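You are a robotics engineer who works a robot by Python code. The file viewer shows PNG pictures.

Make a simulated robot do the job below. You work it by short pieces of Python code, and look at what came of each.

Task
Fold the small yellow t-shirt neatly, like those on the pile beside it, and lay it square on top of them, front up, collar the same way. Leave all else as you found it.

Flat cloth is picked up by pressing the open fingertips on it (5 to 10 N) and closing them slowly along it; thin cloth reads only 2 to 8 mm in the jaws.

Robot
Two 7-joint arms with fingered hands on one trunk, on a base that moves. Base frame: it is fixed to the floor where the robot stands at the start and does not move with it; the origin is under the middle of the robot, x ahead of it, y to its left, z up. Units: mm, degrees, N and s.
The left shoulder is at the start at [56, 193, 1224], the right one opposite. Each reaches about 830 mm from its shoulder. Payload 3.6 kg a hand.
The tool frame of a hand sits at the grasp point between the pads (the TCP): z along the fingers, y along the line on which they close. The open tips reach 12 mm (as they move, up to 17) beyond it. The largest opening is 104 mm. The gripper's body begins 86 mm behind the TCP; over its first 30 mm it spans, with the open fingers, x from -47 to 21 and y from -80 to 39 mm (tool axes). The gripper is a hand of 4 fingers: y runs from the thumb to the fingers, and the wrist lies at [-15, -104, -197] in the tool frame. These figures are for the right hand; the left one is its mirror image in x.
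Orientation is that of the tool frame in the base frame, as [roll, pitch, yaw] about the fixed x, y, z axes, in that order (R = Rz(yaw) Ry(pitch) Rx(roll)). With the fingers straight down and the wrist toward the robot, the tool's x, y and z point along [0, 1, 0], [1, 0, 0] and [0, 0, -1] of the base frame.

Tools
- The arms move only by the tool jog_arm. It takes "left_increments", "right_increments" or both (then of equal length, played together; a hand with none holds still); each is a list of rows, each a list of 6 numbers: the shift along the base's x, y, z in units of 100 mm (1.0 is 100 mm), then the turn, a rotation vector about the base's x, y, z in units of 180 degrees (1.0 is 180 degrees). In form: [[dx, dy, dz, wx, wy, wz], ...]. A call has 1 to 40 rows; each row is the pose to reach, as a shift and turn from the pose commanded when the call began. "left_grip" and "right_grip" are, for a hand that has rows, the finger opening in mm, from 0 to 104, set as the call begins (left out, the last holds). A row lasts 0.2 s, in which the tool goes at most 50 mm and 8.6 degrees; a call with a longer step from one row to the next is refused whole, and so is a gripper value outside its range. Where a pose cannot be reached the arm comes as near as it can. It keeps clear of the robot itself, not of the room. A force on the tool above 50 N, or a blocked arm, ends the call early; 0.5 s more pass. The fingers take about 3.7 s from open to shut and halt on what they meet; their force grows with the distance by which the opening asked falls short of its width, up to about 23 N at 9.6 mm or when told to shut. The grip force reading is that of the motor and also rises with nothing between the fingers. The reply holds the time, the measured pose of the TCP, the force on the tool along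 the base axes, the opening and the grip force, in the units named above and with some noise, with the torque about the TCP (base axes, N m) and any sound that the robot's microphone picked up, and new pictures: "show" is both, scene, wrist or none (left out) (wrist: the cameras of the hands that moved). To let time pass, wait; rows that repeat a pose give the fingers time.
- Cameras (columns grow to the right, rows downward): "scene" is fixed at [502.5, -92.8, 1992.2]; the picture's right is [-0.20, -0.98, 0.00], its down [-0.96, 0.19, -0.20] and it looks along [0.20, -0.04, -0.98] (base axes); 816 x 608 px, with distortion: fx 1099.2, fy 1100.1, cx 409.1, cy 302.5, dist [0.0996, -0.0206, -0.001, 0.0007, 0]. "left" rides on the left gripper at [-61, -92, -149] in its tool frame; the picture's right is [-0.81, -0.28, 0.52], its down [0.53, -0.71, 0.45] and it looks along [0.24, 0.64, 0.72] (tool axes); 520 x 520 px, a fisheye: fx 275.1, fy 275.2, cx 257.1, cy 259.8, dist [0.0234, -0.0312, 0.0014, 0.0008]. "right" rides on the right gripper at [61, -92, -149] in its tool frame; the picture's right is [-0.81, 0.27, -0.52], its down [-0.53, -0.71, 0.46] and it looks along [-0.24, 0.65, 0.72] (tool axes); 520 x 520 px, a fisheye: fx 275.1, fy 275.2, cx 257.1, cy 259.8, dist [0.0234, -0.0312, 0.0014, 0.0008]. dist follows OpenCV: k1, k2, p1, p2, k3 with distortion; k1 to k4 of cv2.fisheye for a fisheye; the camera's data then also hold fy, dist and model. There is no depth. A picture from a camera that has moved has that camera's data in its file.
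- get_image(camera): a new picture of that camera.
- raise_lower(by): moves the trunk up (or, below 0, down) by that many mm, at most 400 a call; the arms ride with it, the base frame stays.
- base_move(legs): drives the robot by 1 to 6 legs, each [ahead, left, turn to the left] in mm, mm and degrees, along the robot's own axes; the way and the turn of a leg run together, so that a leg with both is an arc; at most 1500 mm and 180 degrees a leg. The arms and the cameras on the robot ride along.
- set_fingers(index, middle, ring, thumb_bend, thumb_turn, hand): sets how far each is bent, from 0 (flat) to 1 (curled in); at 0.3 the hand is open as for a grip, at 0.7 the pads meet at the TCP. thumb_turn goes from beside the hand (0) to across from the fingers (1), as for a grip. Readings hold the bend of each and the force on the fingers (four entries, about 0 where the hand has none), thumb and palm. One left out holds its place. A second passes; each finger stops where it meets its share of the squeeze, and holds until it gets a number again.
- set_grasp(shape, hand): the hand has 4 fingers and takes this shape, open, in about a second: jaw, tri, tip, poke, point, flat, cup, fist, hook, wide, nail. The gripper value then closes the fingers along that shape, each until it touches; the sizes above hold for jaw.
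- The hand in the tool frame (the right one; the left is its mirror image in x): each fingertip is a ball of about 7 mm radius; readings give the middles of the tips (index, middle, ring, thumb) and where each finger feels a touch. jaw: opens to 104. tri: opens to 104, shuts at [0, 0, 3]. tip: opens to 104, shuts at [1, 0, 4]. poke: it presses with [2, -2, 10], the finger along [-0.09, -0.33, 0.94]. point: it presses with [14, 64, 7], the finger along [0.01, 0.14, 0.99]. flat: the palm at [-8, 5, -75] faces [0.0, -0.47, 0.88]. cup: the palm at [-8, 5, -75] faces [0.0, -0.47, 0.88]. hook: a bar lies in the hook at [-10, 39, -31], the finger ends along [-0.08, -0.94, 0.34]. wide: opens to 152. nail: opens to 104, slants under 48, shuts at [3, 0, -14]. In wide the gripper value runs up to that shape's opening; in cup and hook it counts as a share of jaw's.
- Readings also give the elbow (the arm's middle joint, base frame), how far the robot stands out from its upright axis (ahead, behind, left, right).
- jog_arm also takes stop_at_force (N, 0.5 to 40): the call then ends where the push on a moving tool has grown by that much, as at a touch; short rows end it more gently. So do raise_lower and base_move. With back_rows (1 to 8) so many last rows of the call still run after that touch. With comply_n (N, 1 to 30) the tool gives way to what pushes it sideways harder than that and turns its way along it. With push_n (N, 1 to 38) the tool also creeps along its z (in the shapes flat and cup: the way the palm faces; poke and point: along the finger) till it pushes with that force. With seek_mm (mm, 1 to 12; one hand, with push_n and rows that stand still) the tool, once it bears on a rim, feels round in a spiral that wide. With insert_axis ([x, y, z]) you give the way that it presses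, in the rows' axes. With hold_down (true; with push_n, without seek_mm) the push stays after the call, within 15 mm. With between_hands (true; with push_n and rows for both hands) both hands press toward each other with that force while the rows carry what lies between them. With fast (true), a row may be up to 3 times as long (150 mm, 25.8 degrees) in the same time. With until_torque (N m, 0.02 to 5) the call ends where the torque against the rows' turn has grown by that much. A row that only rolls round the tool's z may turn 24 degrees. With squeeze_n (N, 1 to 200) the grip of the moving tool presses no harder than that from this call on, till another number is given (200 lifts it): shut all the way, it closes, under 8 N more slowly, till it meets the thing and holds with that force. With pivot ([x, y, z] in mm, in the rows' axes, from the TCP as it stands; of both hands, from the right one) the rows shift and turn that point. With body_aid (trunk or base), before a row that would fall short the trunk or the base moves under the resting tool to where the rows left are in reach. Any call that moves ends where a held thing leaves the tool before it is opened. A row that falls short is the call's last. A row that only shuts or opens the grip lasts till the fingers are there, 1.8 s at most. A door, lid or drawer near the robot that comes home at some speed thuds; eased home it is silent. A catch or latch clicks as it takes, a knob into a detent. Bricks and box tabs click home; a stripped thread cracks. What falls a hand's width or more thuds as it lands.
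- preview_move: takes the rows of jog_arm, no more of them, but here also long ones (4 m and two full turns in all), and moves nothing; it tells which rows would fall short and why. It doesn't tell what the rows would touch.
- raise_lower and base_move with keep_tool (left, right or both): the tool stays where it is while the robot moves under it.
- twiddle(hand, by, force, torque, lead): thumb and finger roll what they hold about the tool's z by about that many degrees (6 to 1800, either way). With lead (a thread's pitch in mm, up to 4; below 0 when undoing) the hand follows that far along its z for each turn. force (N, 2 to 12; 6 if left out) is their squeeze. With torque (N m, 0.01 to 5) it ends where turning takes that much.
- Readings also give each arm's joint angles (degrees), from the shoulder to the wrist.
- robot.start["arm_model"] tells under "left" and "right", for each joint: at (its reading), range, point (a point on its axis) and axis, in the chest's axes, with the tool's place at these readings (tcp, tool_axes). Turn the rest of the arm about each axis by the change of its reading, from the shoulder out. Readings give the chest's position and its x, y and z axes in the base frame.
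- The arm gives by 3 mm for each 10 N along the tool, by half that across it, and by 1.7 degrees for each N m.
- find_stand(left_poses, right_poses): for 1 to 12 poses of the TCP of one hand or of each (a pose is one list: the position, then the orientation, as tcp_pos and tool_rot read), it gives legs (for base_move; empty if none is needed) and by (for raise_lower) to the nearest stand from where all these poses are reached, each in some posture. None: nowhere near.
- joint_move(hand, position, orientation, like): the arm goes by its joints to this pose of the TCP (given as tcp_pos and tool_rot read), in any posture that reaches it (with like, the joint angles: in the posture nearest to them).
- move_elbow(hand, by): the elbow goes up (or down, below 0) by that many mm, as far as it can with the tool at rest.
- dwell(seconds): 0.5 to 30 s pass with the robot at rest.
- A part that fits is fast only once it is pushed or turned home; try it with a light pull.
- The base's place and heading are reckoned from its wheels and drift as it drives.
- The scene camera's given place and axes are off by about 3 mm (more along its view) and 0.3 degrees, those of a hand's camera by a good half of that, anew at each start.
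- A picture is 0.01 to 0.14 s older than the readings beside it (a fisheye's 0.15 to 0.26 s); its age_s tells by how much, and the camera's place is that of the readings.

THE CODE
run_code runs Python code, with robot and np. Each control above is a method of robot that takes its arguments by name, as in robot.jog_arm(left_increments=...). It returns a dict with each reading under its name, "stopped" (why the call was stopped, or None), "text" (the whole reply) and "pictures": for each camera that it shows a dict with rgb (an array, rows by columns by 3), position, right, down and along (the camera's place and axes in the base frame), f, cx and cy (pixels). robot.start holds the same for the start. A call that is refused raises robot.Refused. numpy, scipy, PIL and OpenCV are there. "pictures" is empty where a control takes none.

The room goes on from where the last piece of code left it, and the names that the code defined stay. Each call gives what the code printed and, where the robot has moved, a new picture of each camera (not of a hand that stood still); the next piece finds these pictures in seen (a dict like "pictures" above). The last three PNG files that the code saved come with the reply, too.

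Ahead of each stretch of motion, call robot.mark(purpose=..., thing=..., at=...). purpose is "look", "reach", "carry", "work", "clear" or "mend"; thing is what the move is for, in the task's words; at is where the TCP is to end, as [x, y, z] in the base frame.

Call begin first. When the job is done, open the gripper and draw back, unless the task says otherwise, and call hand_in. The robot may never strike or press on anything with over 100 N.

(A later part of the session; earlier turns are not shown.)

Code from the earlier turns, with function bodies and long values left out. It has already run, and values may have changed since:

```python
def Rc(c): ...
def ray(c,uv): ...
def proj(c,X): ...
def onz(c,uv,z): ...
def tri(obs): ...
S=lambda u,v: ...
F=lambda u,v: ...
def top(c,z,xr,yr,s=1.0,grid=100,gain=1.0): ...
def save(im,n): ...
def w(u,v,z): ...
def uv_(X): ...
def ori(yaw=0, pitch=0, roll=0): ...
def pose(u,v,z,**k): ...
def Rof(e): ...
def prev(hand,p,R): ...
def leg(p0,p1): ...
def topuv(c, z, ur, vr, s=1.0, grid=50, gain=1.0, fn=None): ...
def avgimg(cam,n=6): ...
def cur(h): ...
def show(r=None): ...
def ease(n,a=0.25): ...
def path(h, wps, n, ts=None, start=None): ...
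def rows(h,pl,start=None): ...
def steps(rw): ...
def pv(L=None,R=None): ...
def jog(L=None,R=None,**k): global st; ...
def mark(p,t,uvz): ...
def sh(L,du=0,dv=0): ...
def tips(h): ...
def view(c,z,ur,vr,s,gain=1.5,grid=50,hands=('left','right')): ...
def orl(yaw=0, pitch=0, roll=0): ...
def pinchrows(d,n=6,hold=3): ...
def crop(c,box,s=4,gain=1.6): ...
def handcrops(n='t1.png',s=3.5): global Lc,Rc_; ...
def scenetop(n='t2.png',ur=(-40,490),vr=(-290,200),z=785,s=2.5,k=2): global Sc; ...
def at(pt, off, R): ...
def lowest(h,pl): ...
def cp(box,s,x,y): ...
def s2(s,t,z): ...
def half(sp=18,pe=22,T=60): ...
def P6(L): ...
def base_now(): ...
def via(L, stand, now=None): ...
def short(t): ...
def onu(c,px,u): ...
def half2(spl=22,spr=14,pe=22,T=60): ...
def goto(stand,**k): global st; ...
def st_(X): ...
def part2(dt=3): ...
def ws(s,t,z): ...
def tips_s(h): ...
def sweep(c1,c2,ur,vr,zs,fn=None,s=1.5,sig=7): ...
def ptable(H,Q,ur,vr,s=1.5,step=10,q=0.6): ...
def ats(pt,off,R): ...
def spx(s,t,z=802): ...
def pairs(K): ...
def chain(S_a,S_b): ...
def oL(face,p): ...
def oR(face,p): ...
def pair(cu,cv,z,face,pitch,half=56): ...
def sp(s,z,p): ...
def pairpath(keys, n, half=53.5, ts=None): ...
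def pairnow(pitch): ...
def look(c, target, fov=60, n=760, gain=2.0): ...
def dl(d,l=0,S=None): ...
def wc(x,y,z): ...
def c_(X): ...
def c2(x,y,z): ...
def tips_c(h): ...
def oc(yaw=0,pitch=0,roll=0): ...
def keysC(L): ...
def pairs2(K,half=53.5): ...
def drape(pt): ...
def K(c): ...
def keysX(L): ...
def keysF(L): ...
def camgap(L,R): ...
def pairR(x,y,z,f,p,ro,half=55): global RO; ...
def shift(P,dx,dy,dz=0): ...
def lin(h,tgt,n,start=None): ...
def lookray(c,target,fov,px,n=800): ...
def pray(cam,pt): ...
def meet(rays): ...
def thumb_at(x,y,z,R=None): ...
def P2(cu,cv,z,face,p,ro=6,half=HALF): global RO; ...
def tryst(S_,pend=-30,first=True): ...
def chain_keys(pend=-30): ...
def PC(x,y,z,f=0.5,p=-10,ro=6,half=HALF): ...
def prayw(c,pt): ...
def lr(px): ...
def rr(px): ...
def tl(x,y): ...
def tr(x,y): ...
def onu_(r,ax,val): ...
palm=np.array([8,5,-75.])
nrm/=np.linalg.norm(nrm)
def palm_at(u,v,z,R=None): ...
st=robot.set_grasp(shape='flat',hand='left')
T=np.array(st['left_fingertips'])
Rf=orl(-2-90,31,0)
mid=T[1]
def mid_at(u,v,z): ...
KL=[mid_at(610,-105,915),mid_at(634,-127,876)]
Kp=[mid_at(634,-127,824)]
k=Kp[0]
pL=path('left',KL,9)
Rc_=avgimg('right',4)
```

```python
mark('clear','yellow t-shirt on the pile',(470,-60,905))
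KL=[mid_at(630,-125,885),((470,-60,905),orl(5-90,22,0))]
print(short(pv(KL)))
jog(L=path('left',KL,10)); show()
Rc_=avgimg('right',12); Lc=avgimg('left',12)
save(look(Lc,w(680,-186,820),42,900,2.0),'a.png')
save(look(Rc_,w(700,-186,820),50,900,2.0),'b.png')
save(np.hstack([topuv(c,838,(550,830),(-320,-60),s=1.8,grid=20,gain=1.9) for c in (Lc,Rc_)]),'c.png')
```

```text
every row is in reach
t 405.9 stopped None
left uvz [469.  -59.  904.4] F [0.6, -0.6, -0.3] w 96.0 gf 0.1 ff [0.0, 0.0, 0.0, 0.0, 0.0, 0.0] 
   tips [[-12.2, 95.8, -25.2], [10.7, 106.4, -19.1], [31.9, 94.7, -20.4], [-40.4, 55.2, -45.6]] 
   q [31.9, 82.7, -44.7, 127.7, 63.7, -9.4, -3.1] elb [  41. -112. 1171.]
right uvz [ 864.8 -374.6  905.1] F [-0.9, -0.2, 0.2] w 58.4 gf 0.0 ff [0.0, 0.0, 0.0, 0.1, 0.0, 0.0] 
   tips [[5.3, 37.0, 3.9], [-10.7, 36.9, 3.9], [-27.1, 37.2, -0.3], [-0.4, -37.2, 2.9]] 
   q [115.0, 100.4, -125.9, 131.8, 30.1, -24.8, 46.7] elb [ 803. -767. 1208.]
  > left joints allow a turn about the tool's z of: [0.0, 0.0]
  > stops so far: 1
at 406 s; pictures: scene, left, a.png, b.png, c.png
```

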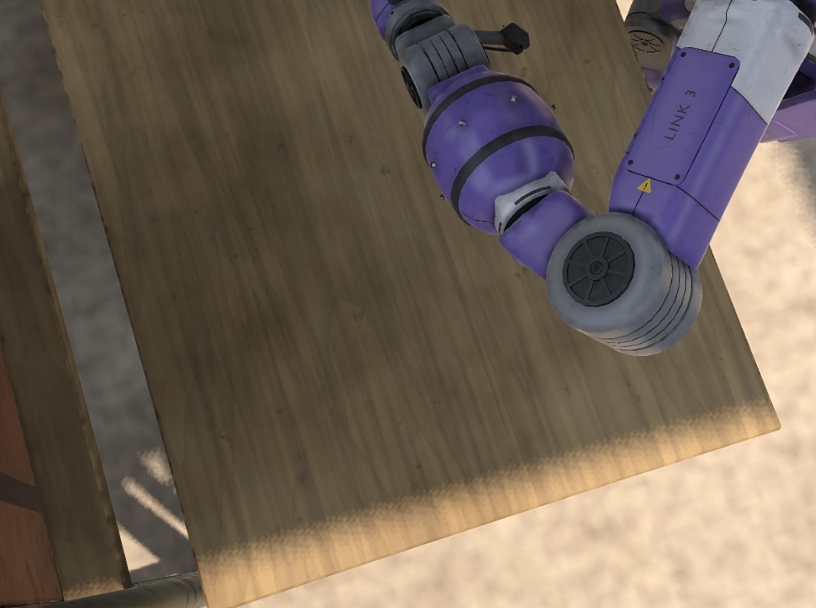

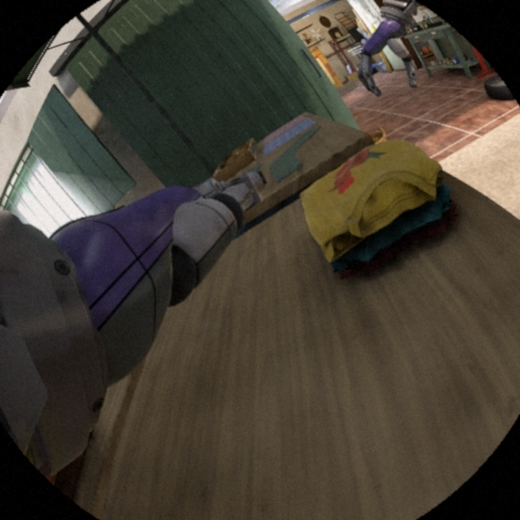

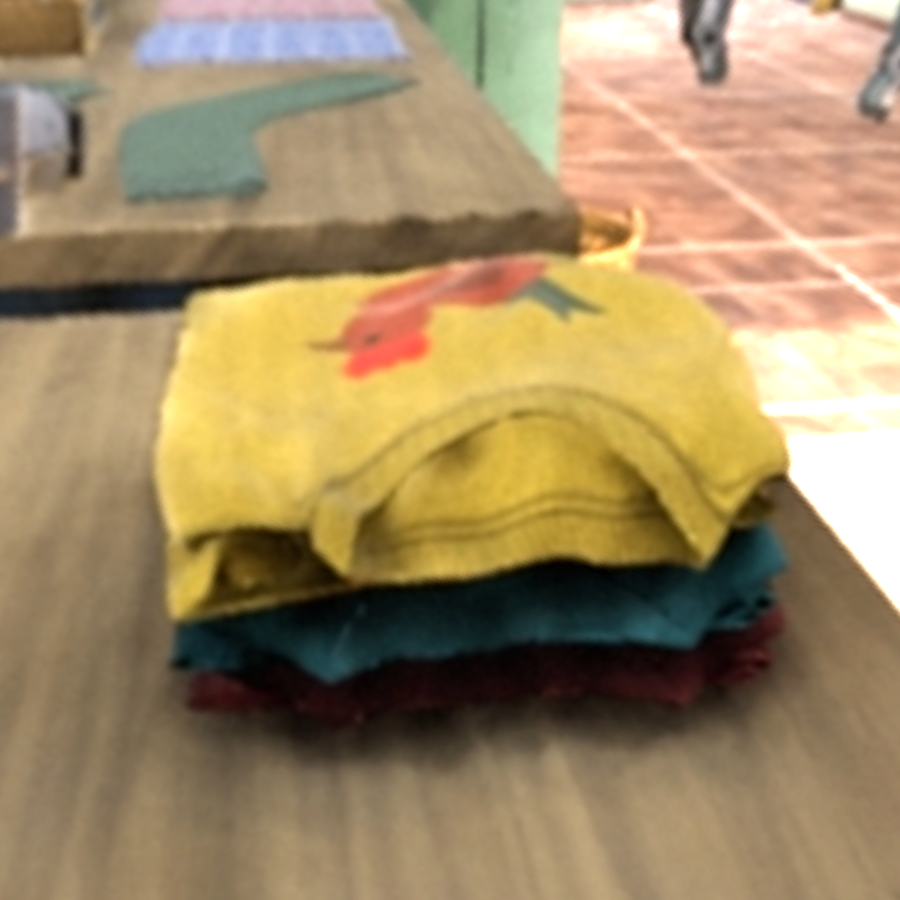

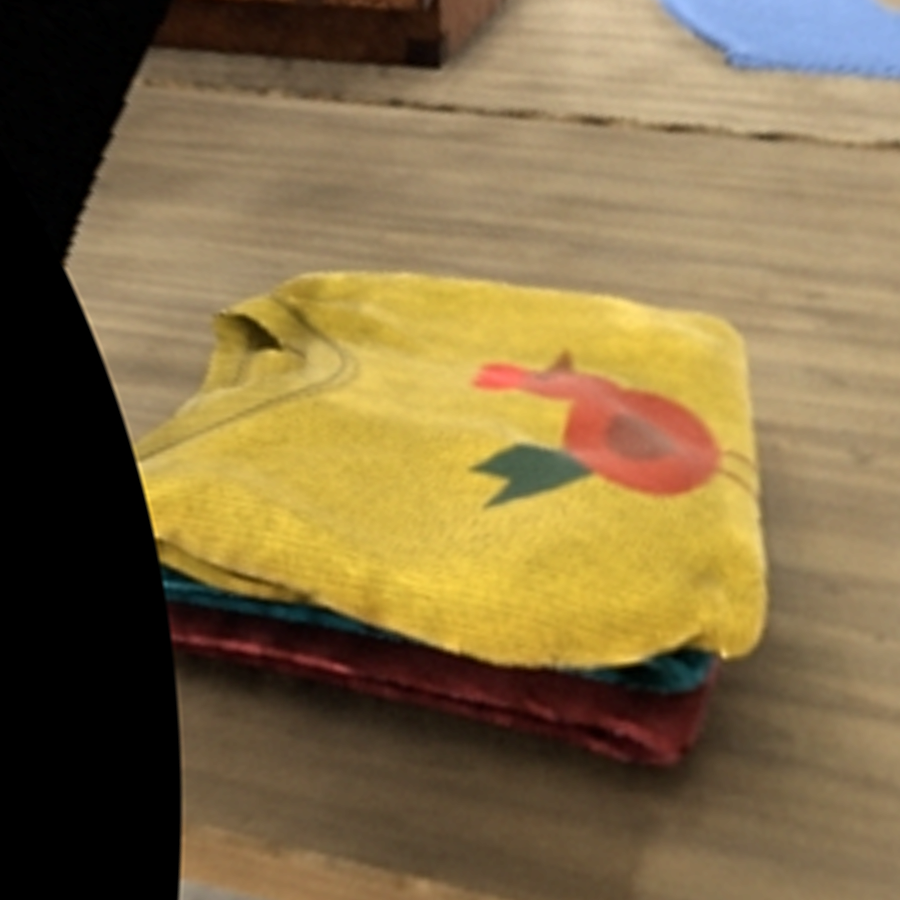

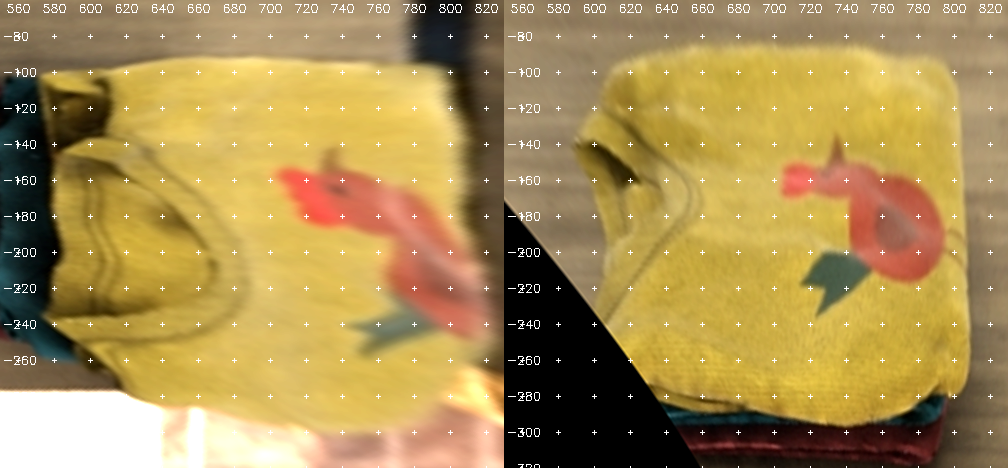

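Request:
hand_in()

```text
Handed in.
```

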